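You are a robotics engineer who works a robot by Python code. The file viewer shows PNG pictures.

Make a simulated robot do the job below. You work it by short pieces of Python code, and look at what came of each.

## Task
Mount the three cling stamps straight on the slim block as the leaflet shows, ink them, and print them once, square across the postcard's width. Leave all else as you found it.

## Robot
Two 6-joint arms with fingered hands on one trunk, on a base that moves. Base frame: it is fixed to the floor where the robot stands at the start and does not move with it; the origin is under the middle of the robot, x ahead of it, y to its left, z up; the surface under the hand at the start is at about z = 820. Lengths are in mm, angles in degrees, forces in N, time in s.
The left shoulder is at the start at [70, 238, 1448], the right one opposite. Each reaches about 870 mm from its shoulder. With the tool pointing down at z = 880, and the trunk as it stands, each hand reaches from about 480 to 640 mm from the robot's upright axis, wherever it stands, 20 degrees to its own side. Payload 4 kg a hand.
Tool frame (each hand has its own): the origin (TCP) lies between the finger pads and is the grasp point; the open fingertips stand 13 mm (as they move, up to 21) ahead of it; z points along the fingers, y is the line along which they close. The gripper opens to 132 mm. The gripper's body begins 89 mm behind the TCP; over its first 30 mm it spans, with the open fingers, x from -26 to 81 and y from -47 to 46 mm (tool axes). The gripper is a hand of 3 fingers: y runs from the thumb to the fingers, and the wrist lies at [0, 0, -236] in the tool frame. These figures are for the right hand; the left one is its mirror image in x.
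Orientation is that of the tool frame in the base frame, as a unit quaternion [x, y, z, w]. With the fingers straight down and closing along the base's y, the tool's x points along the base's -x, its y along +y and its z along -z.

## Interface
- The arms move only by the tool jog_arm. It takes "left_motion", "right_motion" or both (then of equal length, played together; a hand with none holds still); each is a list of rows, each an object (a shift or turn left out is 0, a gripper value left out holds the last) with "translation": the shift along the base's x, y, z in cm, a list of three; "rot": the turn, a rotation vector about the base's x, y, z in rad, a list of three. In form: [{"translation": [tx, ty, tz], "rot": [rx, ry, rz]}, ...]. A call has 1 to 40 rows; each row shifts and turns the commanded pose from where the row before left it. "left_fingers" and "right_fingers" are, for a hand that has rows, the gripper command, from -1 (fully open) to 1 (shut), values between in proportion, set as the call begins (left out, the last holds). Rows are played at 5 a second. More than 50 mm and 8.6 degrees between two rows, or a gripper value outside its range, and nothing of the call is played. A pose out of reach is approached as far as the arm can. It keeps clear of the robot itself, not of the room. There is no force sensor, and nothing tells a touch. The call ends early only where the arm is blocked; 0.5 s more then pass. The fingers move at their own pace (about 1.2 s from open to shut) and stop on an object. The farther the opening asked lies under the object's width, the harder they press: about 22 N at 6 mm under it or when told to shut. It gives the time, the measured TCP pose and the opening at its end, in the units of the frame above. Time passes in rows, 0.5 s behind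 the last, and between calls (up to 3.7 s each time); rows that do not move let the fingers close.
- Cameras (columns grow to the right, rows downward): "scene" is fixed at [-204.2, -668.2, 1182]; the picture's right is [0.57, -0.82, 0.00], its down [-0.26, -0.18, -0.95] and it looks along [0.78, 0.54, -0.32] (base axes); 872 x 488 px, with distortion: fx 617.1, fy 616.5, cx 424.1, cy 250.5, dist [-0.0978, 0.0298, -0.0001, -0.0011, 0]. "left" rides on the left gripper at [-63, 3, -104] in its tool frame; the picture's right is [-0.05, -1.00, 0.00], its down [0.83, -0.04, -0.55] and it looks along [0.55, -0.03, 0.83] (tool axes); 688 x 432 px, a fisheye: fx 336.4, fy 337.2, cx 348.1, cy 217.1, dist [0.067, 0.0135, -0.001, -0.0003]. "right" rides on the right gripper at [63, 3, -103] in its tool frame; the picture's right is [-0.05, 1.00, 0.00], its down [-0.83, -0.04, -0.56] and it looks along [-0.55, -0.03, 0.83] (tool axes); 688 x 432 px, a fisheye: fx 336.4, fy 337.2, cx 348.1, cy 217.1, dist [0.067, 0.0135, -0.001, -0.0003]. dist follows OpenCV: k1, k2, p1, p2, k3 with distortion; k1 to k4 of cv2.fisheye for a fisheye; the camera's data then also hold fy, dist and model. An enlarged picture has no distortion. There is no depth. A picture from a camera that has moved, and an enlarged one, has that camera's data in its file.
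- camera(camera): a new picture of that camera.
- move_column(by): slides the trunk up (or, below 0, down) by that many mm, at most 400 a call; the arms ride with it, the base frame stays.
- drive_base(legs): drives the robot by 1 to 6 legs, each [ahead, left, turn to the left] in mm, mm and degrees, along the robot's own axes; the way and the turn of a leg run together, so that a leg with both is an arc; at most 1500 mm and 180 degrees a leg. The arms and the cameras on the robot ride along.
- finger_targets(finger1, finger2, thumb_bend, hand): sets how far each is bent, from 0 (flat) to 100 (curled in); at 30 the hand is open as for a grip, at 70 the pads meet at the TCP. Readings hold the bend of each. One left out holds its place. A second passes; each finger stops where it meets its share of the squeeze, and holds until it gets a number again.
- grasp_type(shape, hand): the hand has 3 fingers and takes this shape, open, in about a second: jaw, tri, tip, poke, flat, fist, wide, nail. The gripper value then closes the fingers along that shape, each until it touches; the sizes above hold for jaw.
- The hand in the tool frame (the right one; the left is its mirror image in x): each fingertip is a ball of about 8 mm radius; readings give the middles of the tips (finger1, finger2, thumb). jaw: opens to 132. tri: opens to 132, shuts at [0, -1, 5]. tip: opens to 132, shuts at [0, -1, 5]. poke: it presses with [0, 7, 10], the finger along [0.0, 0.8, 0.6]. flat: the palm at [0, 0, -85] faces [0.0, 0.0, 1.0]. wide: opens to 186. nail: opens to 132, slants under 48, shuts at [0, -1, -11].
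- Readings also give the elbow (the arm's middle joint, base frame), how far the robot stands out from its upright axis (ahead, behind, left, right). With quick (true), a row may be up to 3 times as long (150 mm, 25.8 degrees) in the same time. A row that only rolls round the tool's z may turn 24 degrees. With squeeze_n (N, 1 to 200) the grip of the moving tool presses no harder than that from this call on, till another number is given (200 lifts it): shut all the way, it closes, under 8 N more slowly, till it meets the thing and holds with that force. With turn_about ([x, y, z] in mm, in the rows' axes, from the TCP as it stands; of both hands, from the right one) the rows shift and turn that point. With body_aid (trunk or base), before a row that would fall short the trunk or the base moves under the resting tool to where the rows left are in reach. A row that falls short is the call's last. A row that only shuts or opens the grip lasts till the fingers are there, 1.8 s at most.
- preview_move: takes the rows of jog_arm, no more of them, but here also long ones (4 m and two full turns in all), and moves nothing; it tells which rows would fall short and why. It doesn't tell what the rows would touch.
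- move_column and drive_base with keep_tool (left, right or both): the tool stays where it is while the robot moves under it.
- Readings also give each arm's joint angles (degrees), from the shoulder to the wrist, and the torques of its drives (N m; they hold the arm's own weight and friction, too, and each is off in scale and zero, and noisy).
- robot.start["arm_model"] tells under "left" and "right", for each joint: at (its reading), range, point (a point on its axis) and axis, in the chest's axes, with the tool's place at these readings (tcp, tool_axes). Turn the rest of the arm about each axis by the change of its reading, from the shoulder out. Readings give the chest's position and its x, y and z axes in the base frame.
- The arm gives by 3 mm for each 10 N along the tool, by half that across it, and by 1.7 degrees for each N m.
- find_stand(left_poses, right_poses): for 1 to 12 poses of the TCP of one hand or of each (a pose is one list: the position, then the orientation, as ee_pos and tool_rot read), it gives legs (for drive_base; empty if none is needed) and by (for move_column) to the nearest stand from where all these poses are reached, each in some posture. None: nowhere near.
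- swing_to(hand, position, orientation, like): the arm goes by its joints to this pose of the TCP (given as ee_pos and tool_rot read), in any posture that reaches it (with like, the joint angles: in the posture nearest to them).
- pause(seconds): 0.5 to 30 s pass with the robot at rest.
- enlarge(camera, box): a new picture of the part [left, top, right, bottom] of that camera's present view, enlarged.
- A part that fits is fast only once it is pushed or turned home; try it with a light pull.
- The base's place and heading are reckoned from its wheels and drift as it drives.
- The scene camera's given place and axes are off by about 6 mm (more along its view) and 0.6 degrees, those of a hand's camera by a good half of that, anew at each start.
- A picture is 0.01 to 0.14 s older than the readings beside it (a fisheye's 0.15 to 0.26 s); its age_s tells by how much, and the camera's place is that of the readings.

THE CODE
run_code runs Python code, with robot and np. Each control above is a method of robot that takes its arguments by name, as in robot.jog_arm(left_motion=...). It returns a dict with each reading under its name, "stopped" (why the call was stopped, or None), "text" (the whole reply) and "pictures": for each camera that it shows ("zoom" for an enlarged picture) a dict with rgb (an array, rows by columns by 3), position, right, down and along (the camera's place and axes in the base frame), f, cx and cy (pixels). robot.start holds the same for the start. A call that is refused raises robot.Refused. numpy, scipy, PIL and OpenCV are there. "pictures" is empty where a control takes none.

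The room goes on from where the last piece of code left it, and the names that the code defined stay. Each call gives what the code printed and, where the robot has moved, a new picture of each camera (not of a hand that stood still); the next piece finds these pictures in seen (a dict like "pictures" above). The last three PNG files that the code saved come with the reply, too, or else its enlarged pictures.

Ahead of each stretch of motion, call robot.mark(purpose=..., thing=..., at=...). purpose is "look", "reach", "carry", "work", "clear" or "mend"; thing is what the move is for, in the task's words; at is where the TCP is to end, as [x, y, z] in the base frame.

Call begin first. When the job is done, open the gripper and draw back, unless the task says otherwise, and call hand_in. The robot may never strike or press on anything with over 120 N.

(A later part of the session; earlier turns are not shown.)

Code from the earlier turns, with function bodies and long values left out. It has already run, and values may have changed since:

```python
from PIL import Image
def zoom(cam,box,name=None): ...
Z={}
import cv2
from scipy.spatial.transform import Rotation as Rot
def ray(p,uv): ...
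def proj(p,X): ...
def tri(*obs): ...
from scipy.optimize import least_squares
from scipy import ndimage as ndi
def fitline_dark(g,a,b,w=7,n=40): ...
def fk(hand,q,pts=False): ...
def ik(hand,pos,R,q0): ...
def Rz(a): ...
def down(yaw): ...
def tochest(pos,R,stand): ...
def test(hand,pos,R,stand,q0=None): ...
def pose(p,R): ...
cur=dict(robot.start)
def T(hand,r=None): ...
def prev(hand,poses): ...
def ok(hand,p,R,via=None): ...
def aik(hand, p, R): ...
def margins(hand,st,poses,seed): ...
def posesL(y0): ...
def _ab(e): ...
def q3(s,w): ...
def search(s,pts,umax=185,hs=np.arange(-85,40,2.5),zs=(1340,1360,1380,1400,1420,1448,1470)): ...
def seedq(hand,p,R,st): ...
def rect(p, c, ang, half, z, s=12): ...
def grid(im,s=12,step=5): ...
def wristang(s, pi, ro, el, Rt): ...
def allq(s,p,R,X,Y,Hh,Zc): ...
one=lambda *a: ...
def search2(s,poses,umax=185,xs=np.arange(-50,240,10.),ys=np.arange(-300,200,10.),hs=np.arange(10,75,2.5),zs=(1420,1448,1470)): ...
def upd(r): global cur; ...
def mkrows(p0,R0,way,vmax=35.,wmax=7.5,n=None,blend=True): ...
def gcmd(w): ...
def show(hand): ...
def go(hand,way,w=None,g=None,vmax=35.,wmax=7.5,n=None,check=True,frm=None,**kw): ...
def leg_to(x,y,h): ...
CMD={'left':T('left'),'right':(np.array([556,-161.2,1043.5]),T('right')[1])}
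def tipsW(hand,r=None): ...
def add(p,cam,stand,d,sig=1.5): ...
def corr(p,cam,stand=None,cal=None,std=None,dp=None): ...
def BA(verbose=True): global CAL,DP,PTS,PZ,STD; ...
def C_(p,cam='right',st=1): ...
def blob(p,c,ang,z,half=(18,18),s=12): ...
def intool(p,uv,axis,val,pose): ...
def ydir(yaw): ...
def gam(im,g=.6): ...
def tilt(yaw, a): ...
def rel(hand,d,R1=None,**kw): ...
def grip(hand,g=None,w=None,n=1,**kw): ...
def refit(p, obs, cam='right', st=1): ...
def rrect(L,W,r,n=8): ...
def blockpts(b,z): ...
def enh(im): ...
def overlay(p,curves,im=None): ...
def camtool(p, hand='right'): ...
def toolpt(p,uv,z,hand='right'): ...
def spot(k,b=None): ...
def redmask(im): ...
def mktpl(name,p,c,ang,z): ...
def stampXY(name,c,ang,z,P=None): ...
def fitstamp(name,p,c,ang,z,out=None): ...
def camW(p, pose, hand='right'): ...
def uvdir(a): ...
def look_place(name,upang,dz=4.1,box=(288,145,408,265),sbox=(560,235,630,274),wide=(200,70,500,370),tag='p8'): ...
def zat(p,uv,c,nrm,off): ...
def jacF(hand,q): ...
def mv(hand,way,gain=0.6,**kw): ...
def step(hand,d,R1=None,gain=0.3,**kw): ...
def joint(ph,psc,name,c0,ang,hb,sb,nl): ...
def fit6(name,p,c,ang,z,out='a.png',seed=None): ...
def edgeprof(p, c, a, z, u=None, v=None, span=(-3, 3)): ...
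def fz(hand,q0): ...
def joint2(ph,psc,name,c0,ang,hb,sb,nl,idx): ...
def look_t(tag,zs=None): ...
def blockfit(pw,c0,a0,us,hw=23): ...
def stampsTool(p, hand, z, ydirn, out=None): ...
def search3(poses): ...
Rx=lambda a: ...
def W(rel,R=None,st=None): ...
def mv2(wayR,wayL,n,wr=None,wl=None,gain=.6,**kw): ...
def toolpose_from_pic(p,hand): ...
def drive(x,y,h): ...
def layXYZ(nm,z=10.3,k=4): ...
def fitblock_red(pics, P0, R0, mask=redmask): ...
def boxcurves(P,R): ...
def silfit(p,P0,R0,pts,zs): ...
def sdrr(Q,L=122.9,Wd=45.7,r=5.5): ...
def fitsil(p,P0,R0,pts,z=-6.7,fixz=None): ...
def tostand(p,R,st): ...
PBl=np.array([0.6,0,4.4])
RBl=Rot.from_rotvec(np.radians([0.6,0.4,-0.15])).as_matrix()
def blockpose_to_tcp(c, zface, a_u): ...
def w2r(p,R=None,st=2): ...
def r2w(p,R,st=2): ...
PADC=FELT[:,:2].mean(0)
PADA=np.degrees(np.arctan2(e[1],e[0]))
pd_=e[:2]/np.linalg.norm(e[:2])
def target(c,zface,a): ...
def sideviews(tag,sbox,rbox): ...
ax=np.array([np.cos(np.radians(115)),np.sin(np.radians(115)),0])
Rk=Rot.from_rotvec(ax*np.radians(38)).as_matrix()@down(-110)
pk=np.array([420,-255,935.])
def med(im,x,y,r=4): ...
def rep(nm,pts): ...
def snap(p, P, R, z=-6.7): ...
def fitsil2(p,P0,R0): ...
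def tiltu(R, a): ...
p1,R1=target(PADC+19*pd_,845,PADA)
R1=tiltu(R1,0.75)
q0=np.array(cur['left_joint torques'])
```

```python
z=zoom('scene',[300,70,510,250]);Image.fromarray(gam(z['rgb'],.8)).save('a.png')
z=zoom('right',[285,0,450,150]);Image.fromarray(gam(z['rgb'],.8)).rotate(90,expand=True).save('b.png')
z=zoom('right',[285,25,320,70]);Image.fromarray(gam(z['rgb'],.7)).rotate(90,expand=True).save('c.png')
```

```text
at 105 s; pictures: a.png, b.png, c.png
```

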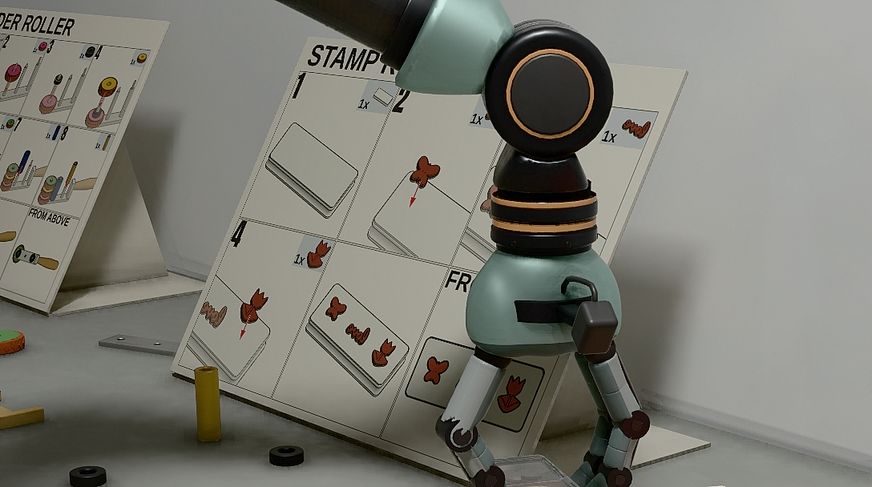

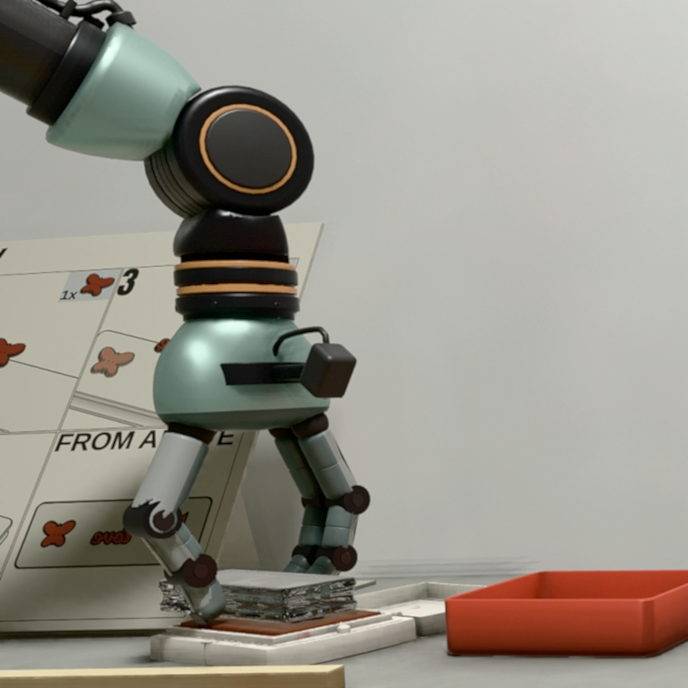

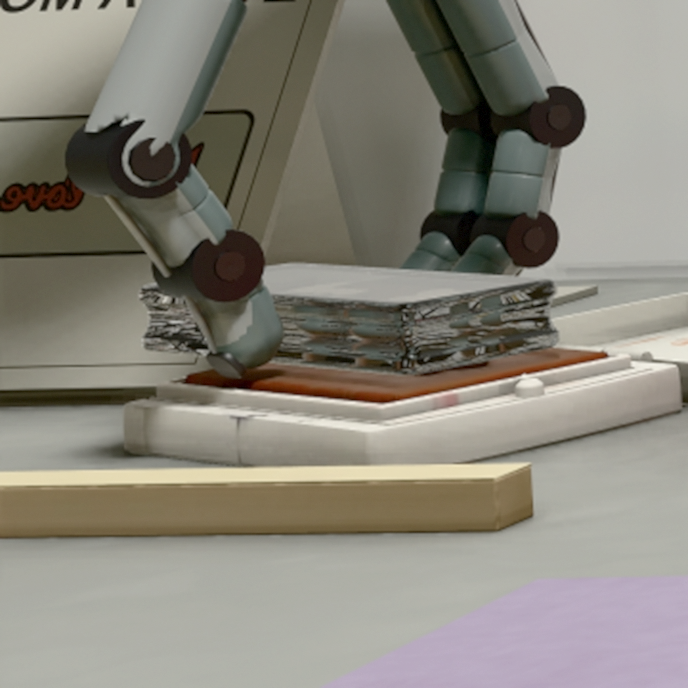

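```python
zs=zoom('scene',[415,250,455,272.4]);Image.fromarray(gam(zs['rgb'],.55)).save('a.png')
zr=zoom('right',[293,34,307,48]);Image.fromarray(gam(zr['rgb'],.55)).save('b.png')
print(zs['f'],zr['f'])
```

```text
8925.5 2566.5
at 105 s; pictures: a.png, b.png
```

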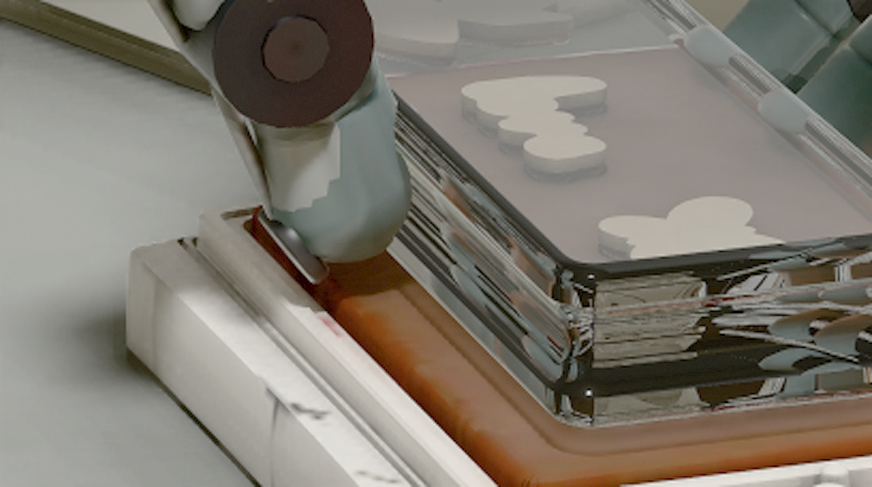

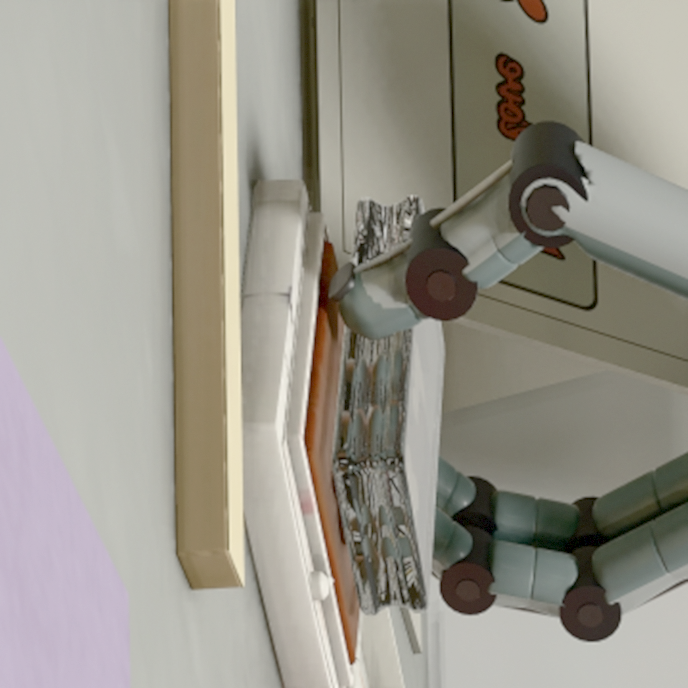

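```python
S=corr(zs,'scene');Rr_=corr(zr,'right',2)
pW,RW=r2w(*T('left'))
for name,a,b in [('nail',(320,283),(330,298)),('blockcorner_low',(585,425),(343,463)),('blockcorner_top',(590,264),(403,465))]:
    X,e=tri((S,a),(Rr_,b));print(name,X,e,RW.T@(X-pW))
for cam,pic,nm in [('s',S,'a.png'),('r',Rr_,'b.png')]:
    im=gam(pic['rgb'],.55).copy()
    c=pW+RW@np.array(cur['left_fingertips'][2])
    uv=proj(pic,c)[0];rad=8*pic['f']/np.linalg.norm(c-pic['position'])
    cv2.circle(im,(int(uv[0]),int(uv[1])),int(rad),(0,255,0),1)
    Image.fromarray(im).save(nm)
```

```text
nail [ 547.48 -149.48  839.08] [0.8 0.8] [ -0.8  -31.05  14.38]
blockcorner_low [ 519.8  -200.83  843.39] [1.9 1.9] [-58.36 -21.74   9.71]
blockcorner_top [ 524.67 -199.21  858.4 ] [0.57 0.57] [-53.99 -18.69  -5.23]
at 105 s; pictures: a.png, b.png
```

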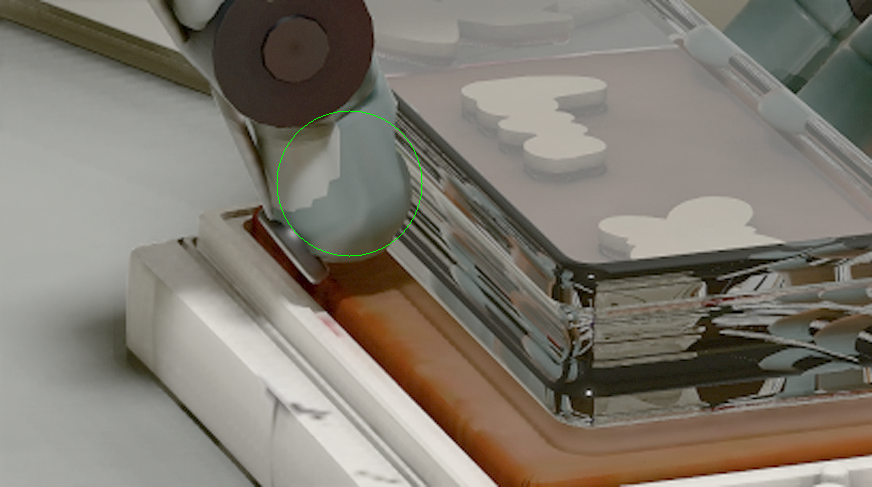

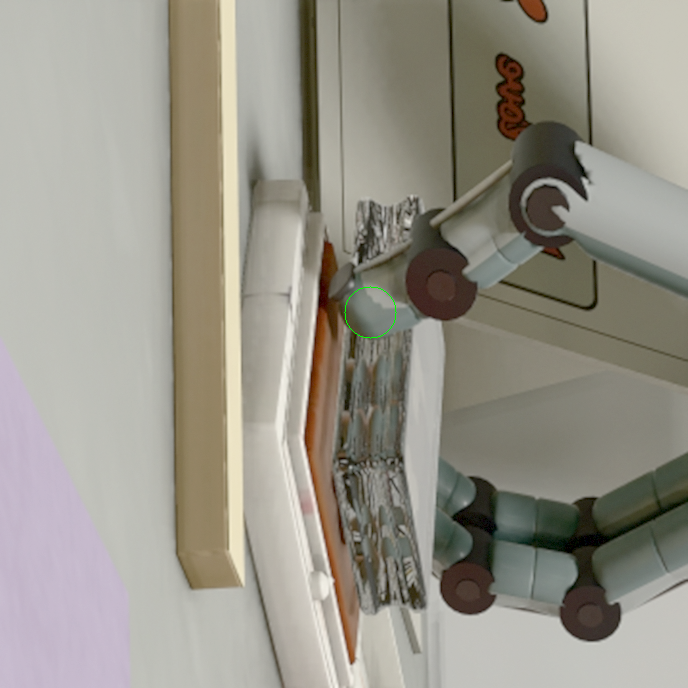

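```python
step('left',[0,0,-3],n=4,gain=0)
print('fz',fz('left',q0), T('left')[0], cur['left_width'], cur['left_fingertips'])
pW,RW=r2w(*T('left'));PB,RB=pW+RW@PBl,RW@RBl;print('block',PB,'tilt',np.degrees(RB[2,:2]))
zr2=zoom('right',[285,25,320,70]);Image.fromarray(gam(zr2['rgb'],.6)).rotate(90,expand=True).save('b.png')
zs2=zoom('scene',[415,245,485,285]);Image.fromarray(gam(zs2['rgb'],.55)).save('a.png')
print(list(Z.keys()))
```

```text
left pos [ 573.6 -163.6  853.6] yaw -127.28 z axis [0.0188, -0.0019, -0.9998] w 38.5 tips [[-12.0, 25.1, 3.8], [12.7, 25.1, 3.5], [0.8, -26.5, 4.4]] q [-18.4, 50.6, 0.0, 76.8, 54.3, -63.0, 15.0] chest [-69.2, -150.5, 1447.5] t 105.7
 err [-1.26 -0.39  8.04] [-0.01 -0.46 -0.35]
fz 15.696026507973185 [ 573.6 -163.6  853.6] 38.5 [[-12.0, 25.1, 3.8], [12.7, 25.1, 3.5], [0.8, -26.5, 4.4]]
block [ 572.87 -167.26  849.21] tilt [0.97 0.32]
['leaf', 'stick', 'block', 'above', 'pad', 'card', 'r1', 'r2', 'l1', 'lf1', 'lf2', 'lf3', 'col', 'l2', 'ft', 's_bf', 's_tu', 'jig', 'ljig', 'p1_stick', 'p1_pad', 'p1_block', 'p2_a', 'p2_s', 'p2_nail', 'p2_b', 'p2_c', 'p2_card', 'p2_pad', 's_pad', 'p3_a', 'p3_s', 'p3_c', 'p3_card', 'p3_pad', 'p4_s', 'p4_a', 'p5_s', 'p5_a', 'p6_s', 'p6_a', 'corner', 'corner2', 'p7_a', 'p7_s', 'p7_b', 'p7_c', 'p7_d', 'p7_s2', 'p8d', 'p8a', 'p8s', 'p9d', 'p9a', 'p9s', 'p10s', 'p10a', 'p11s', 'p11a', 'p12s', 'l1a', 'l1s', 'l1b', 'l2a', 'l2s', 'l3a', 'l3s', 'l4a', 'l4s', 'l5d', 'l5a', 'l5s', 'l5w', 'l5b', 'l6d', 'l6w', 'l6s', 'l7d', 'l7w', 'l7s', 'l8d', 'l9d', 'l9s', 'l9w', 'l9b', 'l10s', 'l10d', 't1a', 't1s', 't1b', 't2a', 't2s', 't3a', 't3s', 't4a', 't4s', 't5d', 't5w', 't5s', 't6d', 't6w', 't6s', 't7d', 't7w', 't7s', 't8d', 't8s', 't9s', 't9d', 'b1w', 'b1s', 'b2s', 'b3s', 'b3w', 'lroom', 'h0r', 'h0l_a', 'h0l_b', 'h0l_c', 'h1r',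 'h1r2', 'h1rw', 'h1l', 'h2l', 'h2r', 'h2r2', 'h2l2', 'h2l3', 'h3l', 'h3r', 'h4l', 'h4r', 'i1w', 'i1s', 'i1r', 'i1l', 'i1l2', 'i1s2', 'i1r2', 'i1r3', 'i1s3', 'i2s', 'i2r', 'i2l', 'i3s', 'i3r', 'i3l', 'i4s', 'i4r', 'i4l', 'k1r', 'k1s', 'k2s', 'k2r', 'k3l', 'i5s', 'i5r', 'i5l', 'd3s', 'd3r', 'd3l']
at 106 s; pictures: scene, b.png, a.png
```

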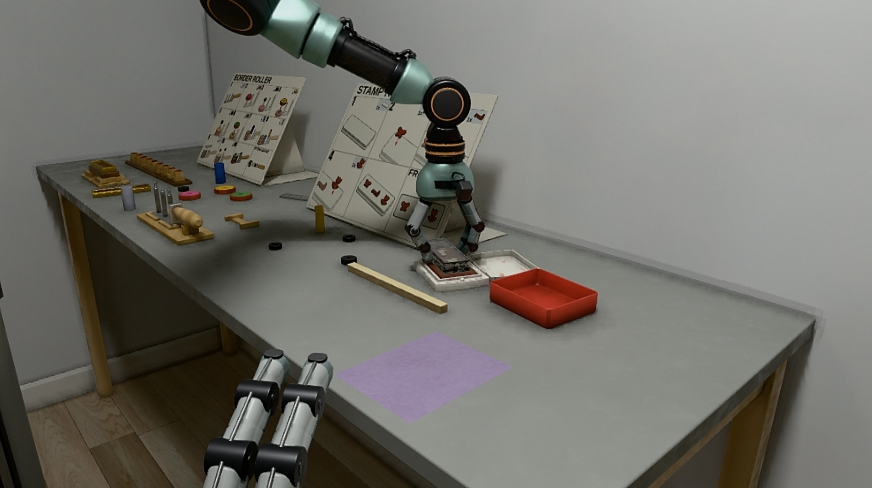

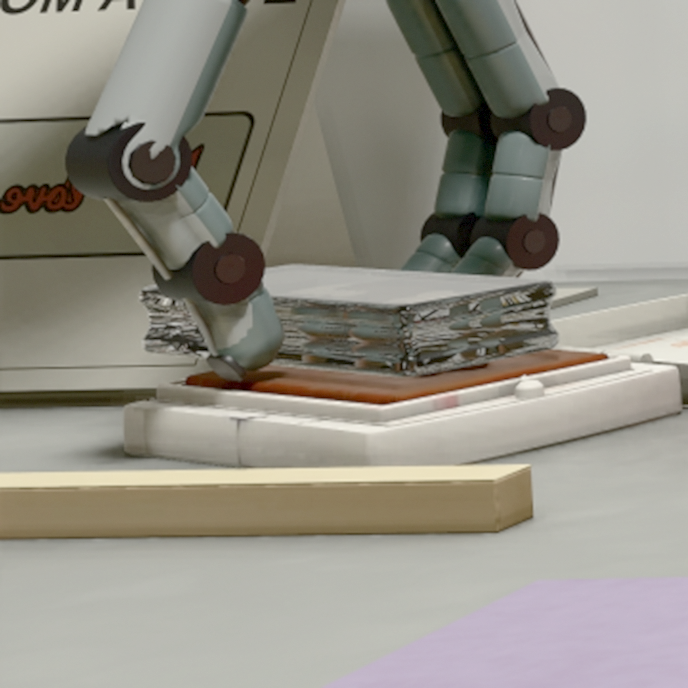

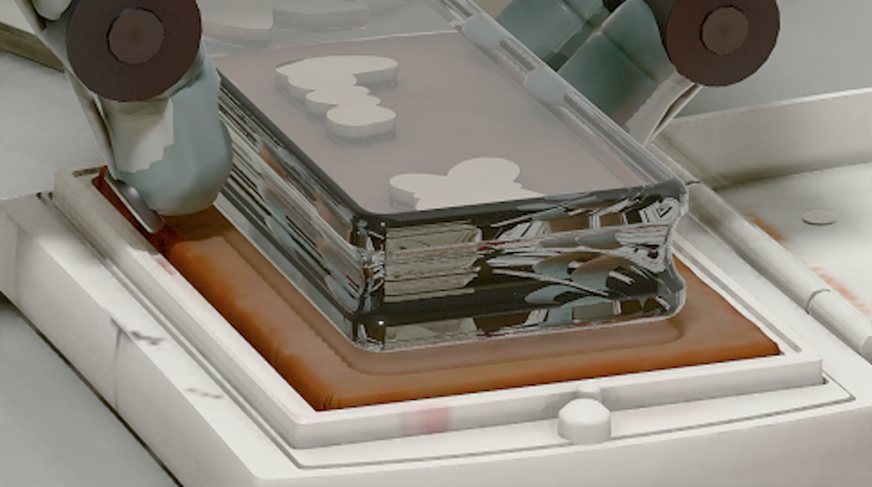

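```python
Z['d4l']=zoom('left',[170,0,530,360])
a=Z['i5l']['rgb'];b=Z['d4l']['rgb']
Image.fromarray(np.hstack([gam(a,.85),gam(b,.85)])).save('a.png')
def stampcent(im):
    g=im.astype(float).mean(2);out=[]
    for (x0,y0,x1,y1) in [(285,110,415,260),(290,315,395,445)]:
        sub=im[y0:y1,x0:x1].astype(float);r=sub[...,1]/(sub[...,0]+1);m=(r>0.85)&(sub.mean(2)>110)
        ys,xs=np.nonzero(m);out.append((xs.mean()+x0,ys.mean()+y0,m.sum()))
    return np.round(out,2)
for k in ['i5l','d3l','d4l']: print(k,stampcent(Z[k]['rgb']).tolist())
print(np.array(cur['left_joint torques'])-q0)
Image.fromarray(np.hstack([gam(Z['k2r']['rgb'],.7),gam(Z['k1r']['rgb'],.7)])).save('b.png')
```

```text
i5l [[346.33, 187.19, 8401.0], [350.03, 384.67, 4152.0]]
d3l [[346.61, 187.68, 8453.0], [350.46, 385.31, 4119.0]]
d4l [[347.33, 188.12, 8505.0], [350.85, 386.03, 4145.0]]
[-3.   -5.14  0.02 -2.84  0.07  0.07 -0.08]
at 106 s; pictures: a.png, b.png
```

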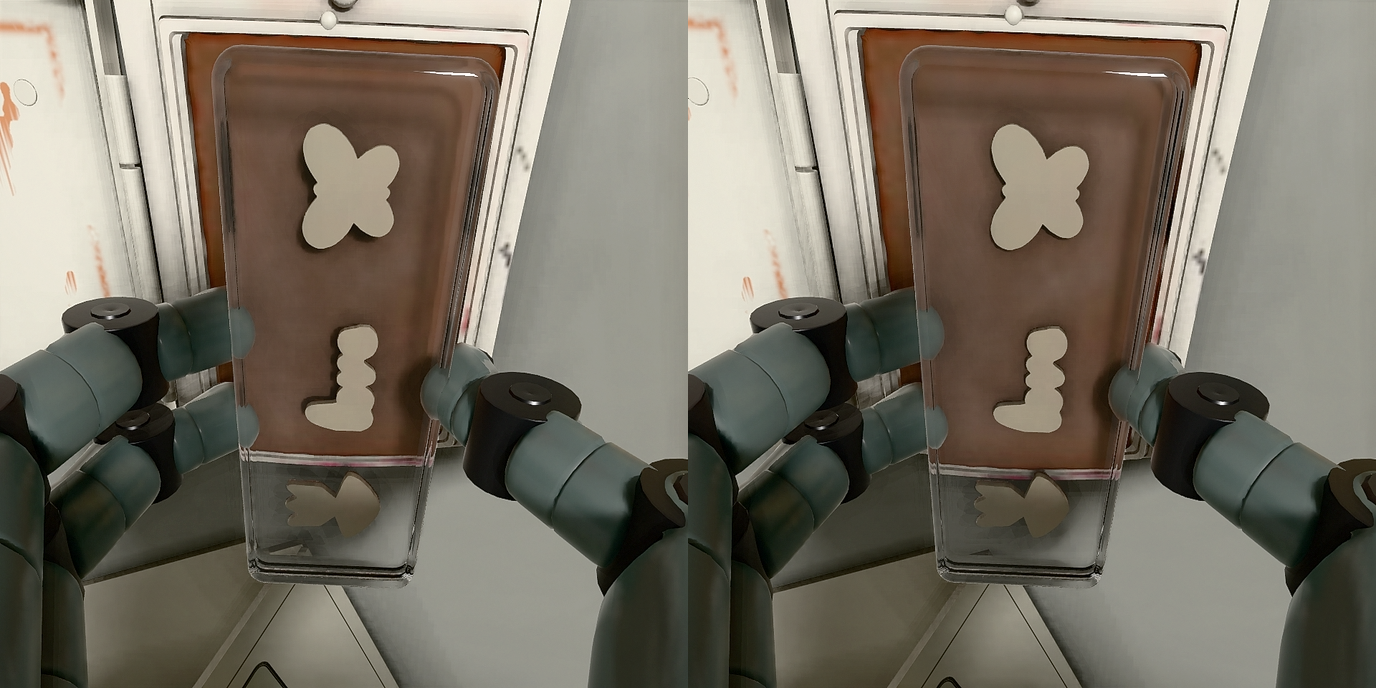

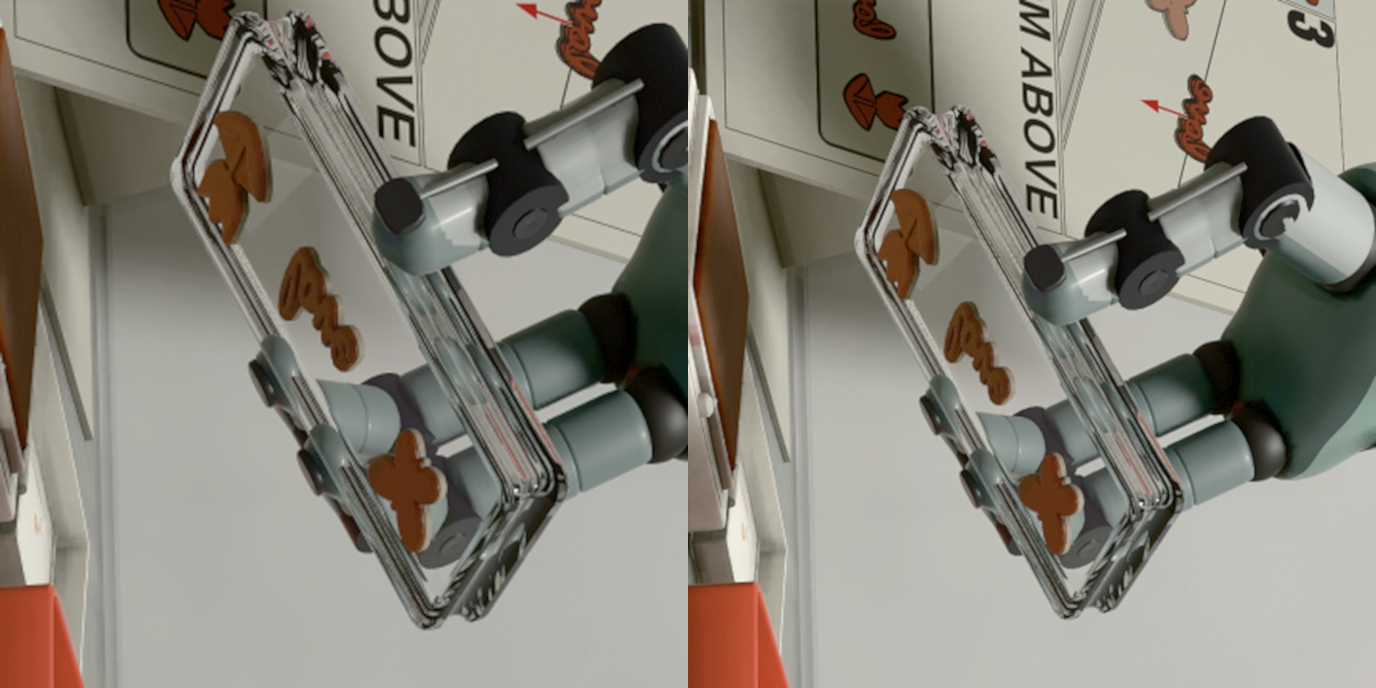

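```python
pt,Rt=target(PADC-18*pd_,844.3,PADA)
print(pt,CMD['left'][0]); 
Rt=tiltu(Rt,-0.9)
pW,RW=r2w(pt,Rt);print(np.degrees((RW@RBl)[2,:2]), pW+RW@PBl)
```

```text
[ 552.29 -192.92  859.9 ] [ 574.86 -163.21  845.56]
[-0.9 -0. ] [ 551.22 -196.51  855.49]
at 106 s; pictures: none, as the robot has not moved
```

```python
robot.mark(purpose='work',thing='ink the tulip stamp on the ink pad',at=[552,-193,853])
p0,R0=CMD['left']
up=np.array([p0[0],p0[1],865.]);ov=np.array([pt[0],pt[1],865.]);dn=np.array([pt[0],pt[1],845.8])
rows=mkrows(p0,R0,[(up,R0)],n=3)+mkrows(up,R0,[(ov,Rt)],n=3)+mkrows(ov,Rt,[(np.array([pt[0],pt[1],858.]),Rt)],n=2)+mkrows([pt[0],pt[1],858.],Rt,[(dn,Rt)],n=5)+[{'translation':[0,0,0]}]*2
print(robot.preview_move(left_motion=rows)['text'][:200])
r=upd(robot.jog_arm(left_motion=rows));show('left');CMD['left']=(dn,Rt)
print('err',T('left')[0]-dn,'fz',fz('left',q0),cur['stopped'])
sideviews('d5',[412,232,492,285],[275,18,335,78])
```

```text
every row is in reach
left fingertips at the last pose, as now bent (base frame): [[564.0, -217.0, 842.0], [578.0, -198.0, 842.0], [530.0, -176.0, 841.0]]
left pos [ 550.4 -192.   853.3] yaw -126.86 z axis [-0.0009, -0.0251, -0.9997] w 38.6 tips [[-12.0, 25.1, 3.8], [12.7, 25.1, 3.5], [-0.6, -26.5, 3.3]] q [-16.8, 47.4, 0.0, 80.1, 51.1, -65.5, 18.1] chest [-69.4, -149.1, 1448.0] t 108.8
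err [-1.89  0.92  7.5 ] fz 14.630493952804153 None
block [ 549.36 -195.58  848.89] face z 837.689035650449 u dir 52.8387922929713 tilt [-0.78  0.22]
at 109 s; pictures: scene, left, a.png, b.png, c.png
```

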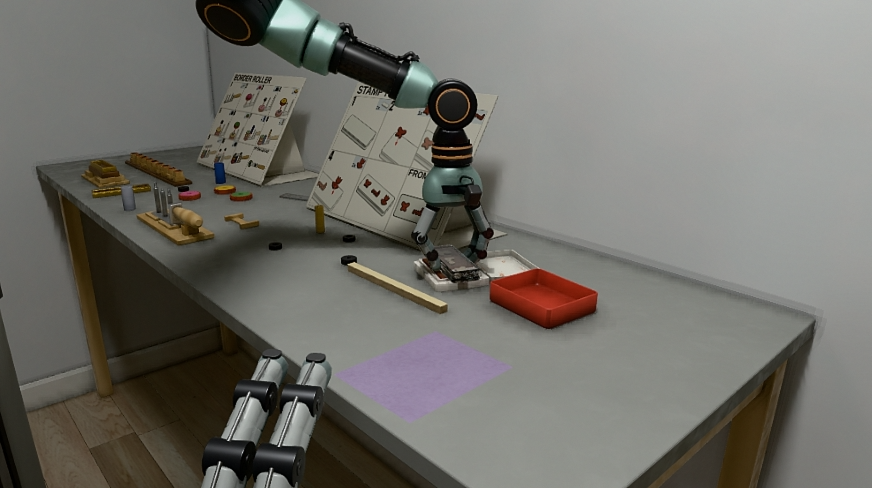

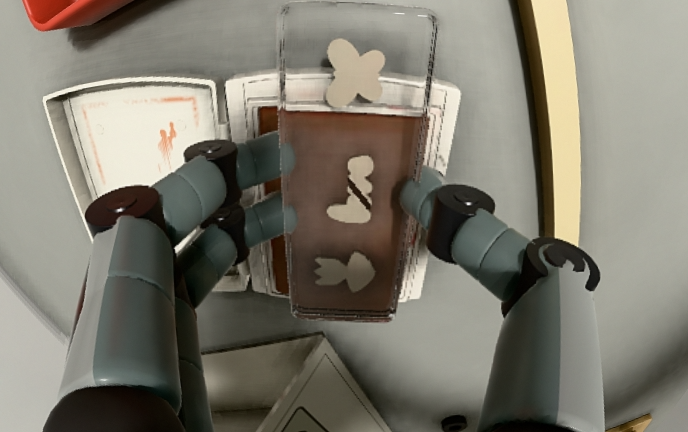

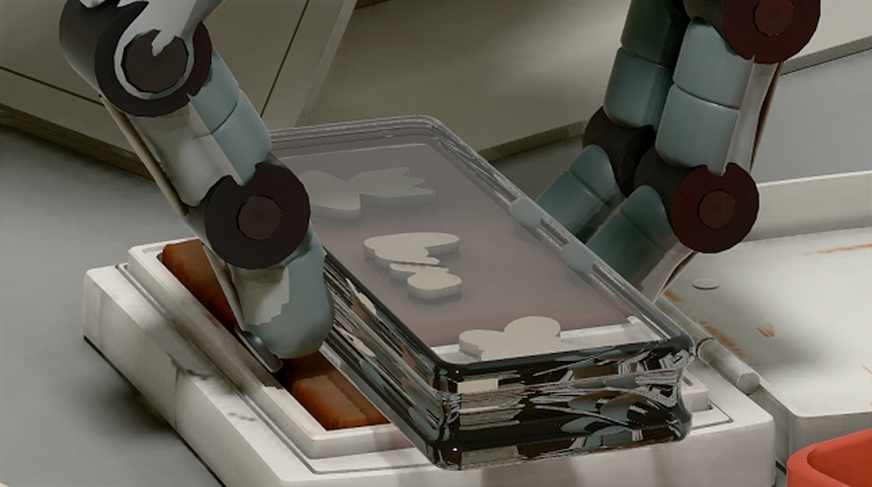

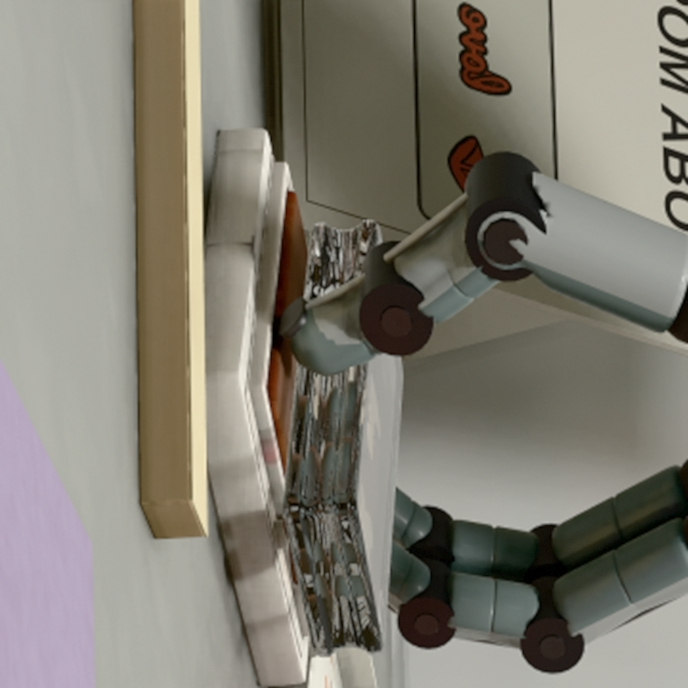

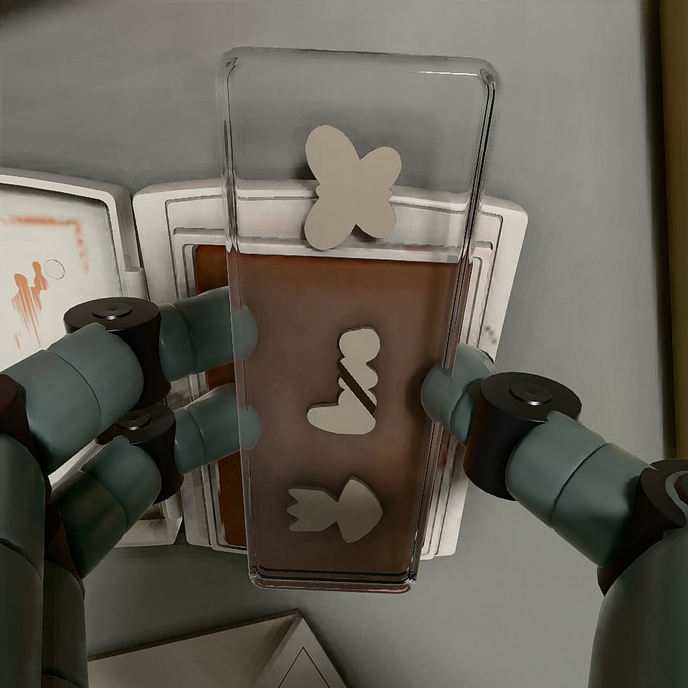

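```python
z=zoom('left',[310,140,410,240]);Image.fromarray(gam(z['rgb'],.8)).save('a.png')
z=zoom('scene',[436,246,476,268.4]);Image.fromarray(gam(z['rgb'],.7)).save('b.png')
print(stampcent(Z['d5l']['rgb']))
print(pk,Rk,ax)
```

```text
[[  350.07   199.16 11838.  ]
 [  351.47   386.91  3655.  ]]
[ 420. -255.  935.] [[ 0.21  0.8  -0.56]
 [ 0.88 -0.41 -0.26]
 [-0.44 -0.44 -0.79]] [-0.42  0.91  0.  ]
at 109 s; pictures: a.png, b.png
```

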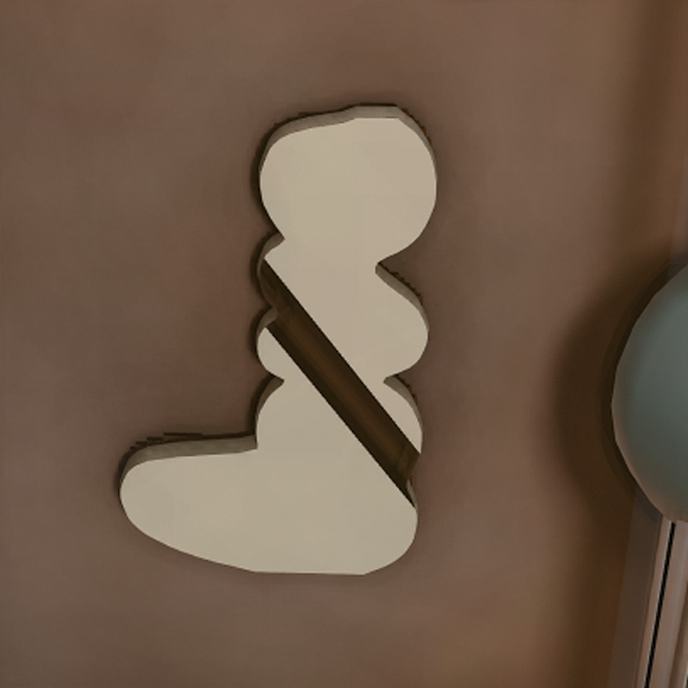

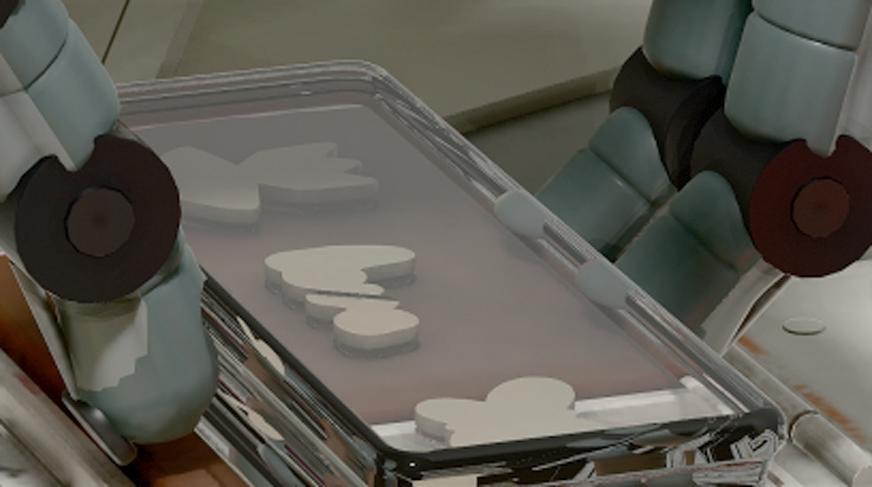

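```python
robot.mark(purpose='carry',thing='inked stamp block toward the postcard, showing its faces on the way',at=[420,-255,935])
p0,R0=CMD['left']
up=np.array([p0[0],p0[1],872.])
rows=mkrows(p0,R0,[(up,R0)],n=3)+mkrows(up,R0,[(np.array([p0[0]-15,p0[1]-7,900.]),R0),(np.array(pk,float),Rk)],vmax=35,wmax=7.5)
print(len(rows),robot.preview_move(left_motion=rows)['text'][:200])
r=upd(robot.jog_arm(left_motion=rows));show('left');CMD['left']=(np.array(pk,float),Rk)
Z['k4r']=zoom('right',[312,36,368,92])
def ratio(im):
    f=cv2.GaussianBlur(im.astype(np.float32),(0,0),1.5);r=f[...,1]/(f[...,0]+1e-3)
    v=np.clip((r-0.30)/0.25,0,1);c=cv2.applyColorMap((v*255).astype(np.uint8),cv2.COLORMAP_JET)[...,::-1].copy();c[r>0.62]=255;return c
Image.fromarray(np.hstack([gam(Z['k2r']['rgb'],.7),gam(Z['k4r']['rgb'],.7)])).save('a.png')
Image.fromarray(np.hstack([ratio(Z['k2r']['rgb']),ratio(Z['k4r']['rgb'])])).save('b.png')
```

```text
11 every row is in reach
left fingertips at the last pose, as now bent (base frame): [[434.0, -276.0, 926.0], [439.0, -255.0, 915.0], [395.0, -244.0, 944.0]]
left pos [ 418.5 -255.   936.9] yaw -116.47 z axis [-0.5538, -0.262, -0.7904] w 37.8 tips [[-12.0, 25.9, 5.4], [12.4, 26.0, 4.6], [0.3, -25.5, 2.9]] q [-20.6, 53.5, 0.0, 87.5, 93.7, -74.9, 28.1] chest [-65.9, -150.0, 1446.1] t 111.4
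at 111 s; pictures: scene, left, a.png, b.png
```

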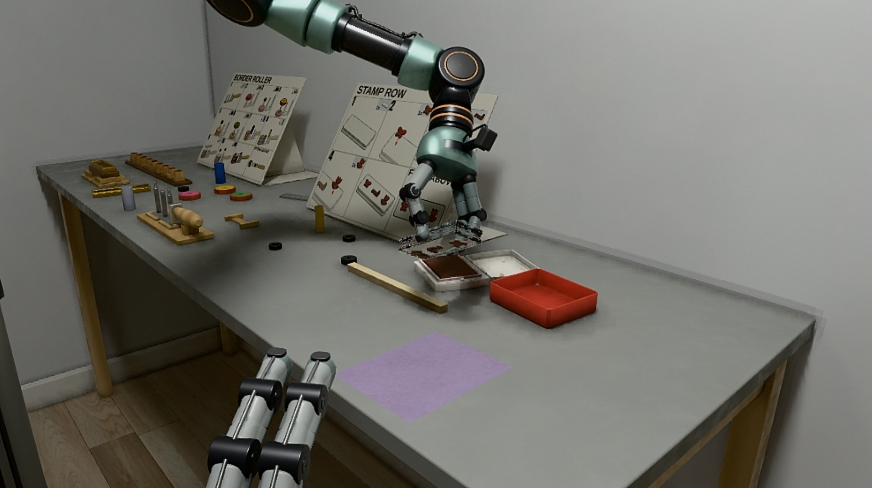

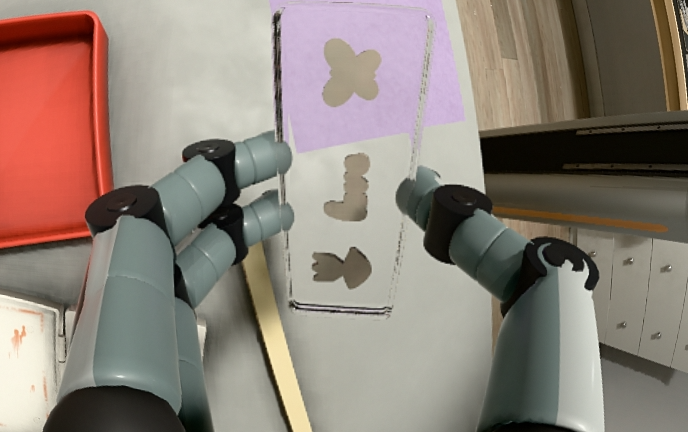

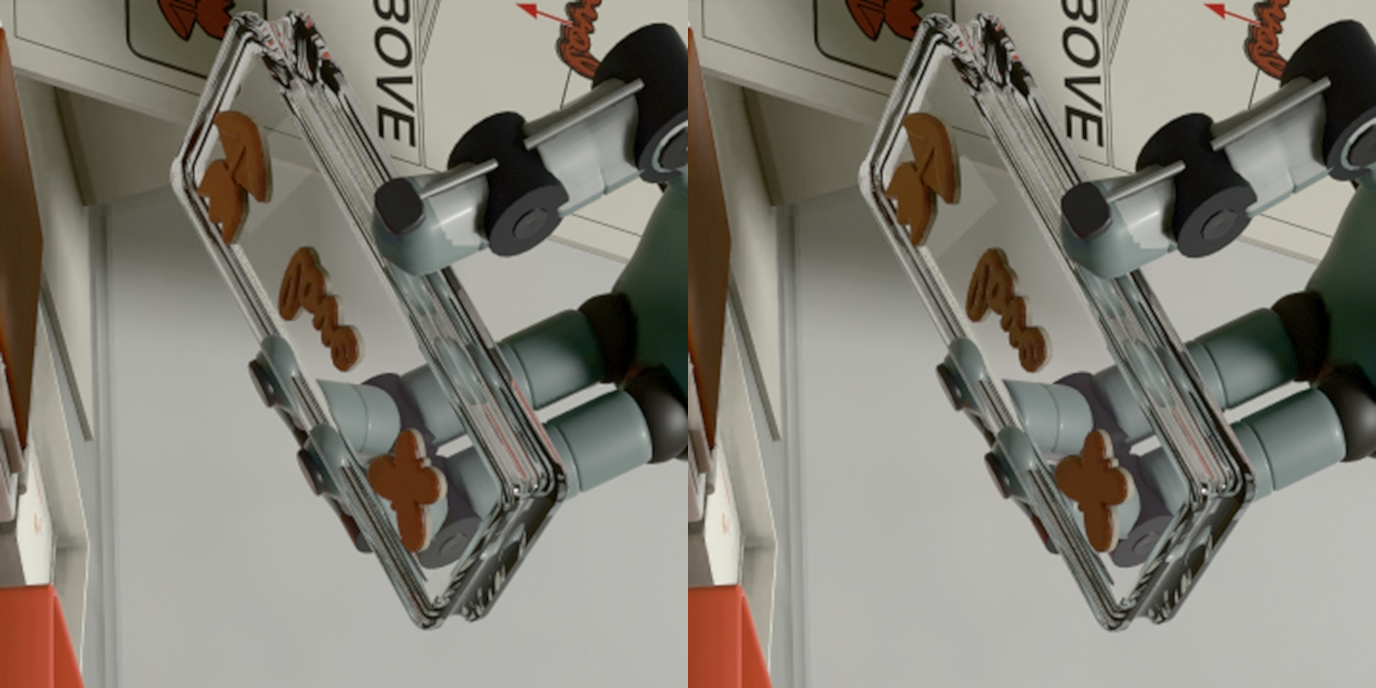

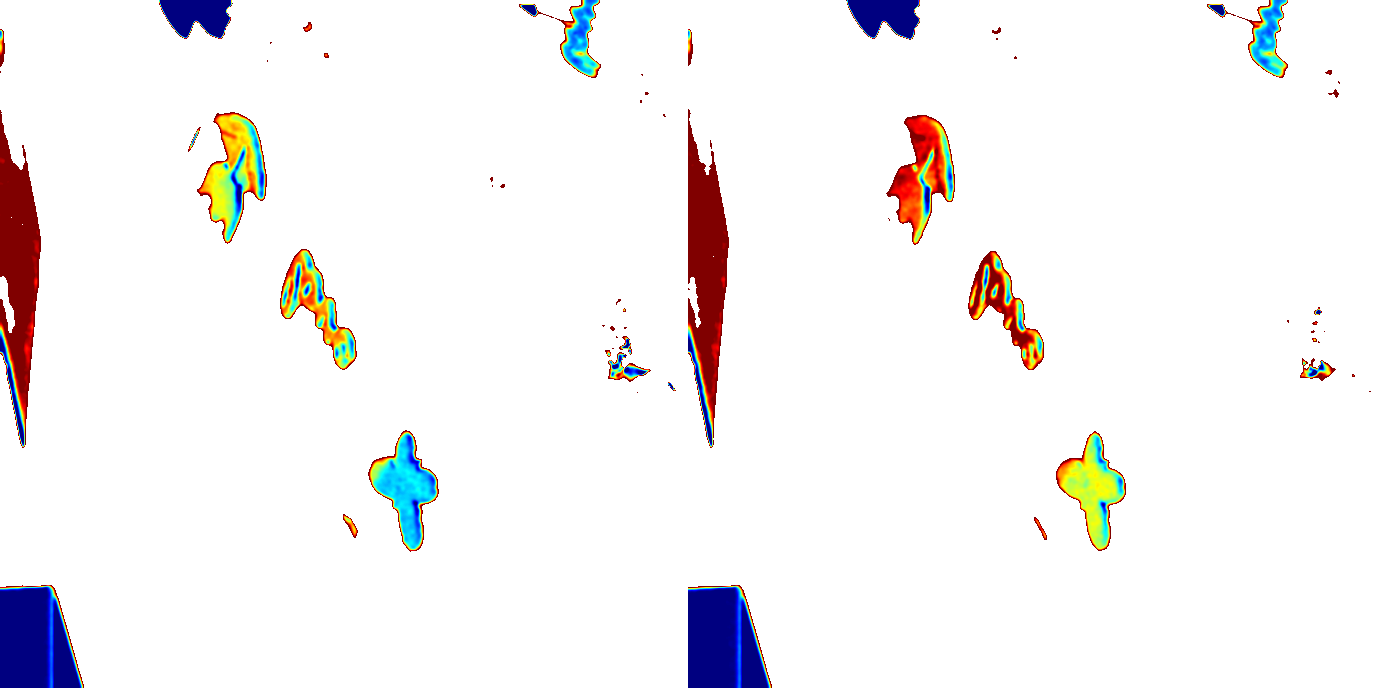

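```python
def lin(x): x=x/255.;return np.where(x<0.04045,x/12.92,((x+0.055)/1.055)**2.4)
A=Z['k2r']['rgb'].astype(float);B=Z['k4r']['rgb'].astype(float)
pts={'tulip':[(237,128),(222,190),(247,175)],'love':[(290,280),(305,262),(312,300),(338,338)],'bfly':[(395,480),(408,525),(420,490),(405,450)]}
for k,v in pts.items():
    for (x,y) in v:
        a=A[y-2:y+3,x-2:x+3].reshape(-1,3).mean(0);b=B[y+1-2:y+1+3,x+1-2:x+1+3].reshape(-1,3).mean(0)
        print(k,a.round(1),b.round(1),'lin',(lin(a)*1000).round(1),(lin(b)*1000).round(1))
print('bg',A[600:620,200:220].reshape(-1,3).mean(0),B[600:620,200:220].reshape(-1,3).mean(0))
Z['k4s']=zoom('scene',[395,215,485,265]);
Image.fromarray(np.vstack([gam(Z['k2s']['rgb'],.6),gam(Z['k4s']['rgb'],.6)])).save('a.png')
zz=zoom('right',[322,42,354,84]);Image.fromarray(gam(zz['rgb'],.6)).save('b.png')
```

```text
tulip [66.2 31.7  8.1] [58.6 30.5  7.5] lin [54.8 14.2  2.5] [43.2 13.3  2.3]
tulip [66.4 29.8  7. ] [60.6 31.1  6.3] lin [55.1 12.9  2.1] [46.1 13.8  1.9]
tulip [64.  30.2  8.3] [58.4 31.6  8.5] lin [51.2 13.1  2.5] [42.8 14.1  2.6]
love [43.1 20.6  7.1] [41.6 23.3  9.6] lin [24.3  7.3  2.1] [22.8  8.7  2.9]
love [49.8 22.3  6.2] [42.3 19.4  4.3] lin [31.7  8.2  1.9] [23.5  6.7  1.3]
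love [53.7 27.1  6.5] [47.4 26.1  7.5] lin [36.5 11.   2. ] [28.9 10.4  2.3]
love [53.5 26.   7. ] [47.  26.   7.5] lin [36.2 10.3  2.1] [28.5 10.3  2.3]
bfly [61.2 23.5  6.1] [52.4 22.8  5.9] lin [46.9  8.8  1.8] [34.8  8.5  1.8]
bfly [61.  23.4  6.1] [52.9 23.5  6.7] lin [46.6  8.8  1.9] [35.4  8.9  2. ]
bfly [60.3 23.6  6.1] [52.2 23.6  6.8] lin [45.6  8.9  1.9] [34.6  8.9  2.1]
bfly [60.5 23.5  6. ] [51.8 22.3  6.3] lin [46.   8.8  1.8] [34.1  8.2  1.9]
bg [150.78 150.75 144.29] [155.32 155.44 148.69]
at 111 s; pictures: a.png, b.png
```

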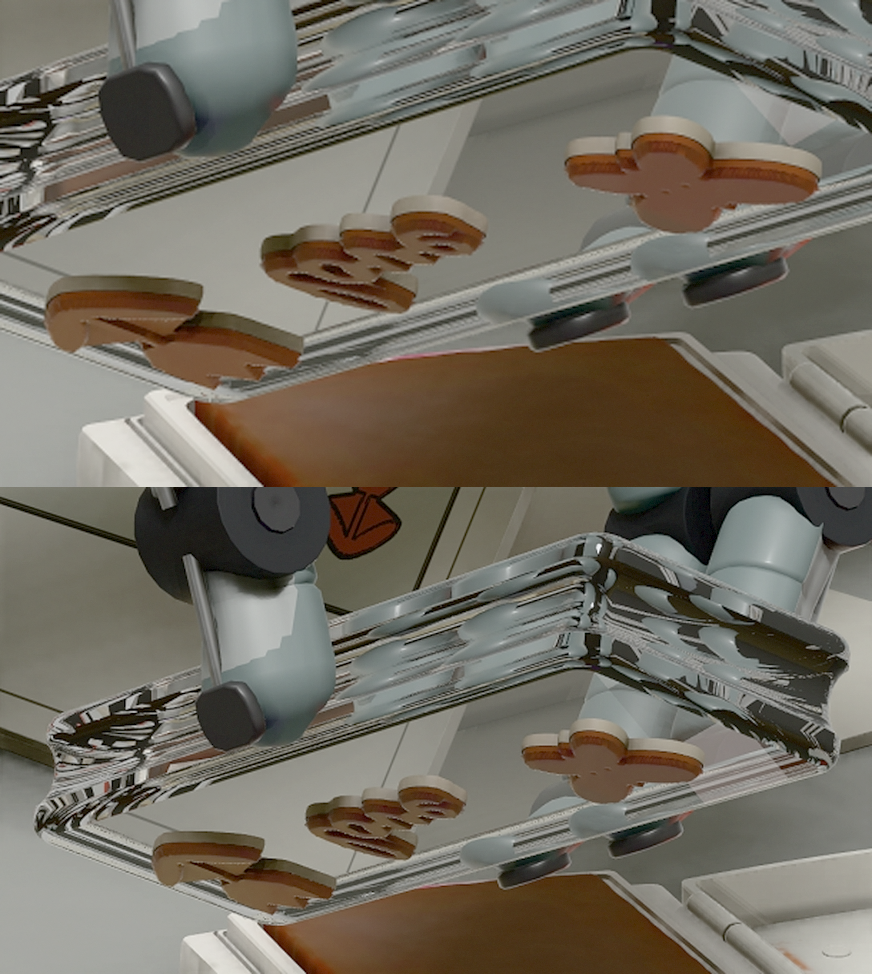

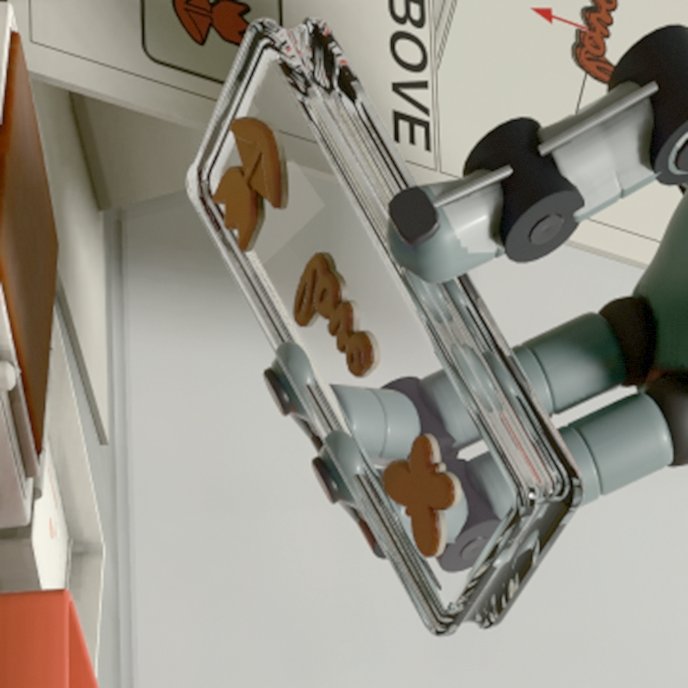

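```python
cR=corr(Z['k4r'],'right',2)['position'];print('right cam',cR)
robot.mark(purpose='carry',thing='stamp block back over the ink pad for more ink',at=[500,-210,960])
pe,Re=target(np.array([490.,-215.]),cR[2],PADA);Re=tiltu(Re,-0.14)
print(pe)
mv('left',[(pe,Re)],gain=0.6)
pW,RW=r2w(*T('left'));PB,RB=pW+RW@PBl,RW@RBl;print('block',PB,'tilt',np.degrees(RB[2,:2]))
full=robot.camera(camera='right')['pictures']['right']
uv=proj(corr(full,'right',2),PB)[0];print(uv)
Z['e1r']=zoom('right',[int(uv[0])-25,int(uv[1])-25,int(uv[0])+25,int(uv[1])+25])
Image.fromarray(gam(Z['e1r']['rgb'],.7)).rotate(90).resize((1376,1376),Image.BICUBIC).crop((0,400,1376,1000)).save('a.png')
```

```text
right cam [-146.17 -452.68  948.4 ]
[ 491.17 -211.93  964.01]
left pos [ 490.3 -211.7  965.3] yaw -126.66 z axis [0.0009, -0.0152, -0.9999] w 37.8 tips [[-12.0, 25.9, 5.4], [12.4, 26.0, 4.6], [0.3, -25.5, 2.9]] q [-39.6, 79.7, 0.0, 110.9, 64.7, -56.1, 51.3] chest [-65.7, -150.2, 1446.1] t 113.3
 err [-0.87  0.23  1.29] [-0.08  0.11  0.11]
block [ 489.12 -214.78  960.89] tilt [-0.27 -0.04]
[358.18  50.61]
at 113 s; pictures: scene, left, a.png
```

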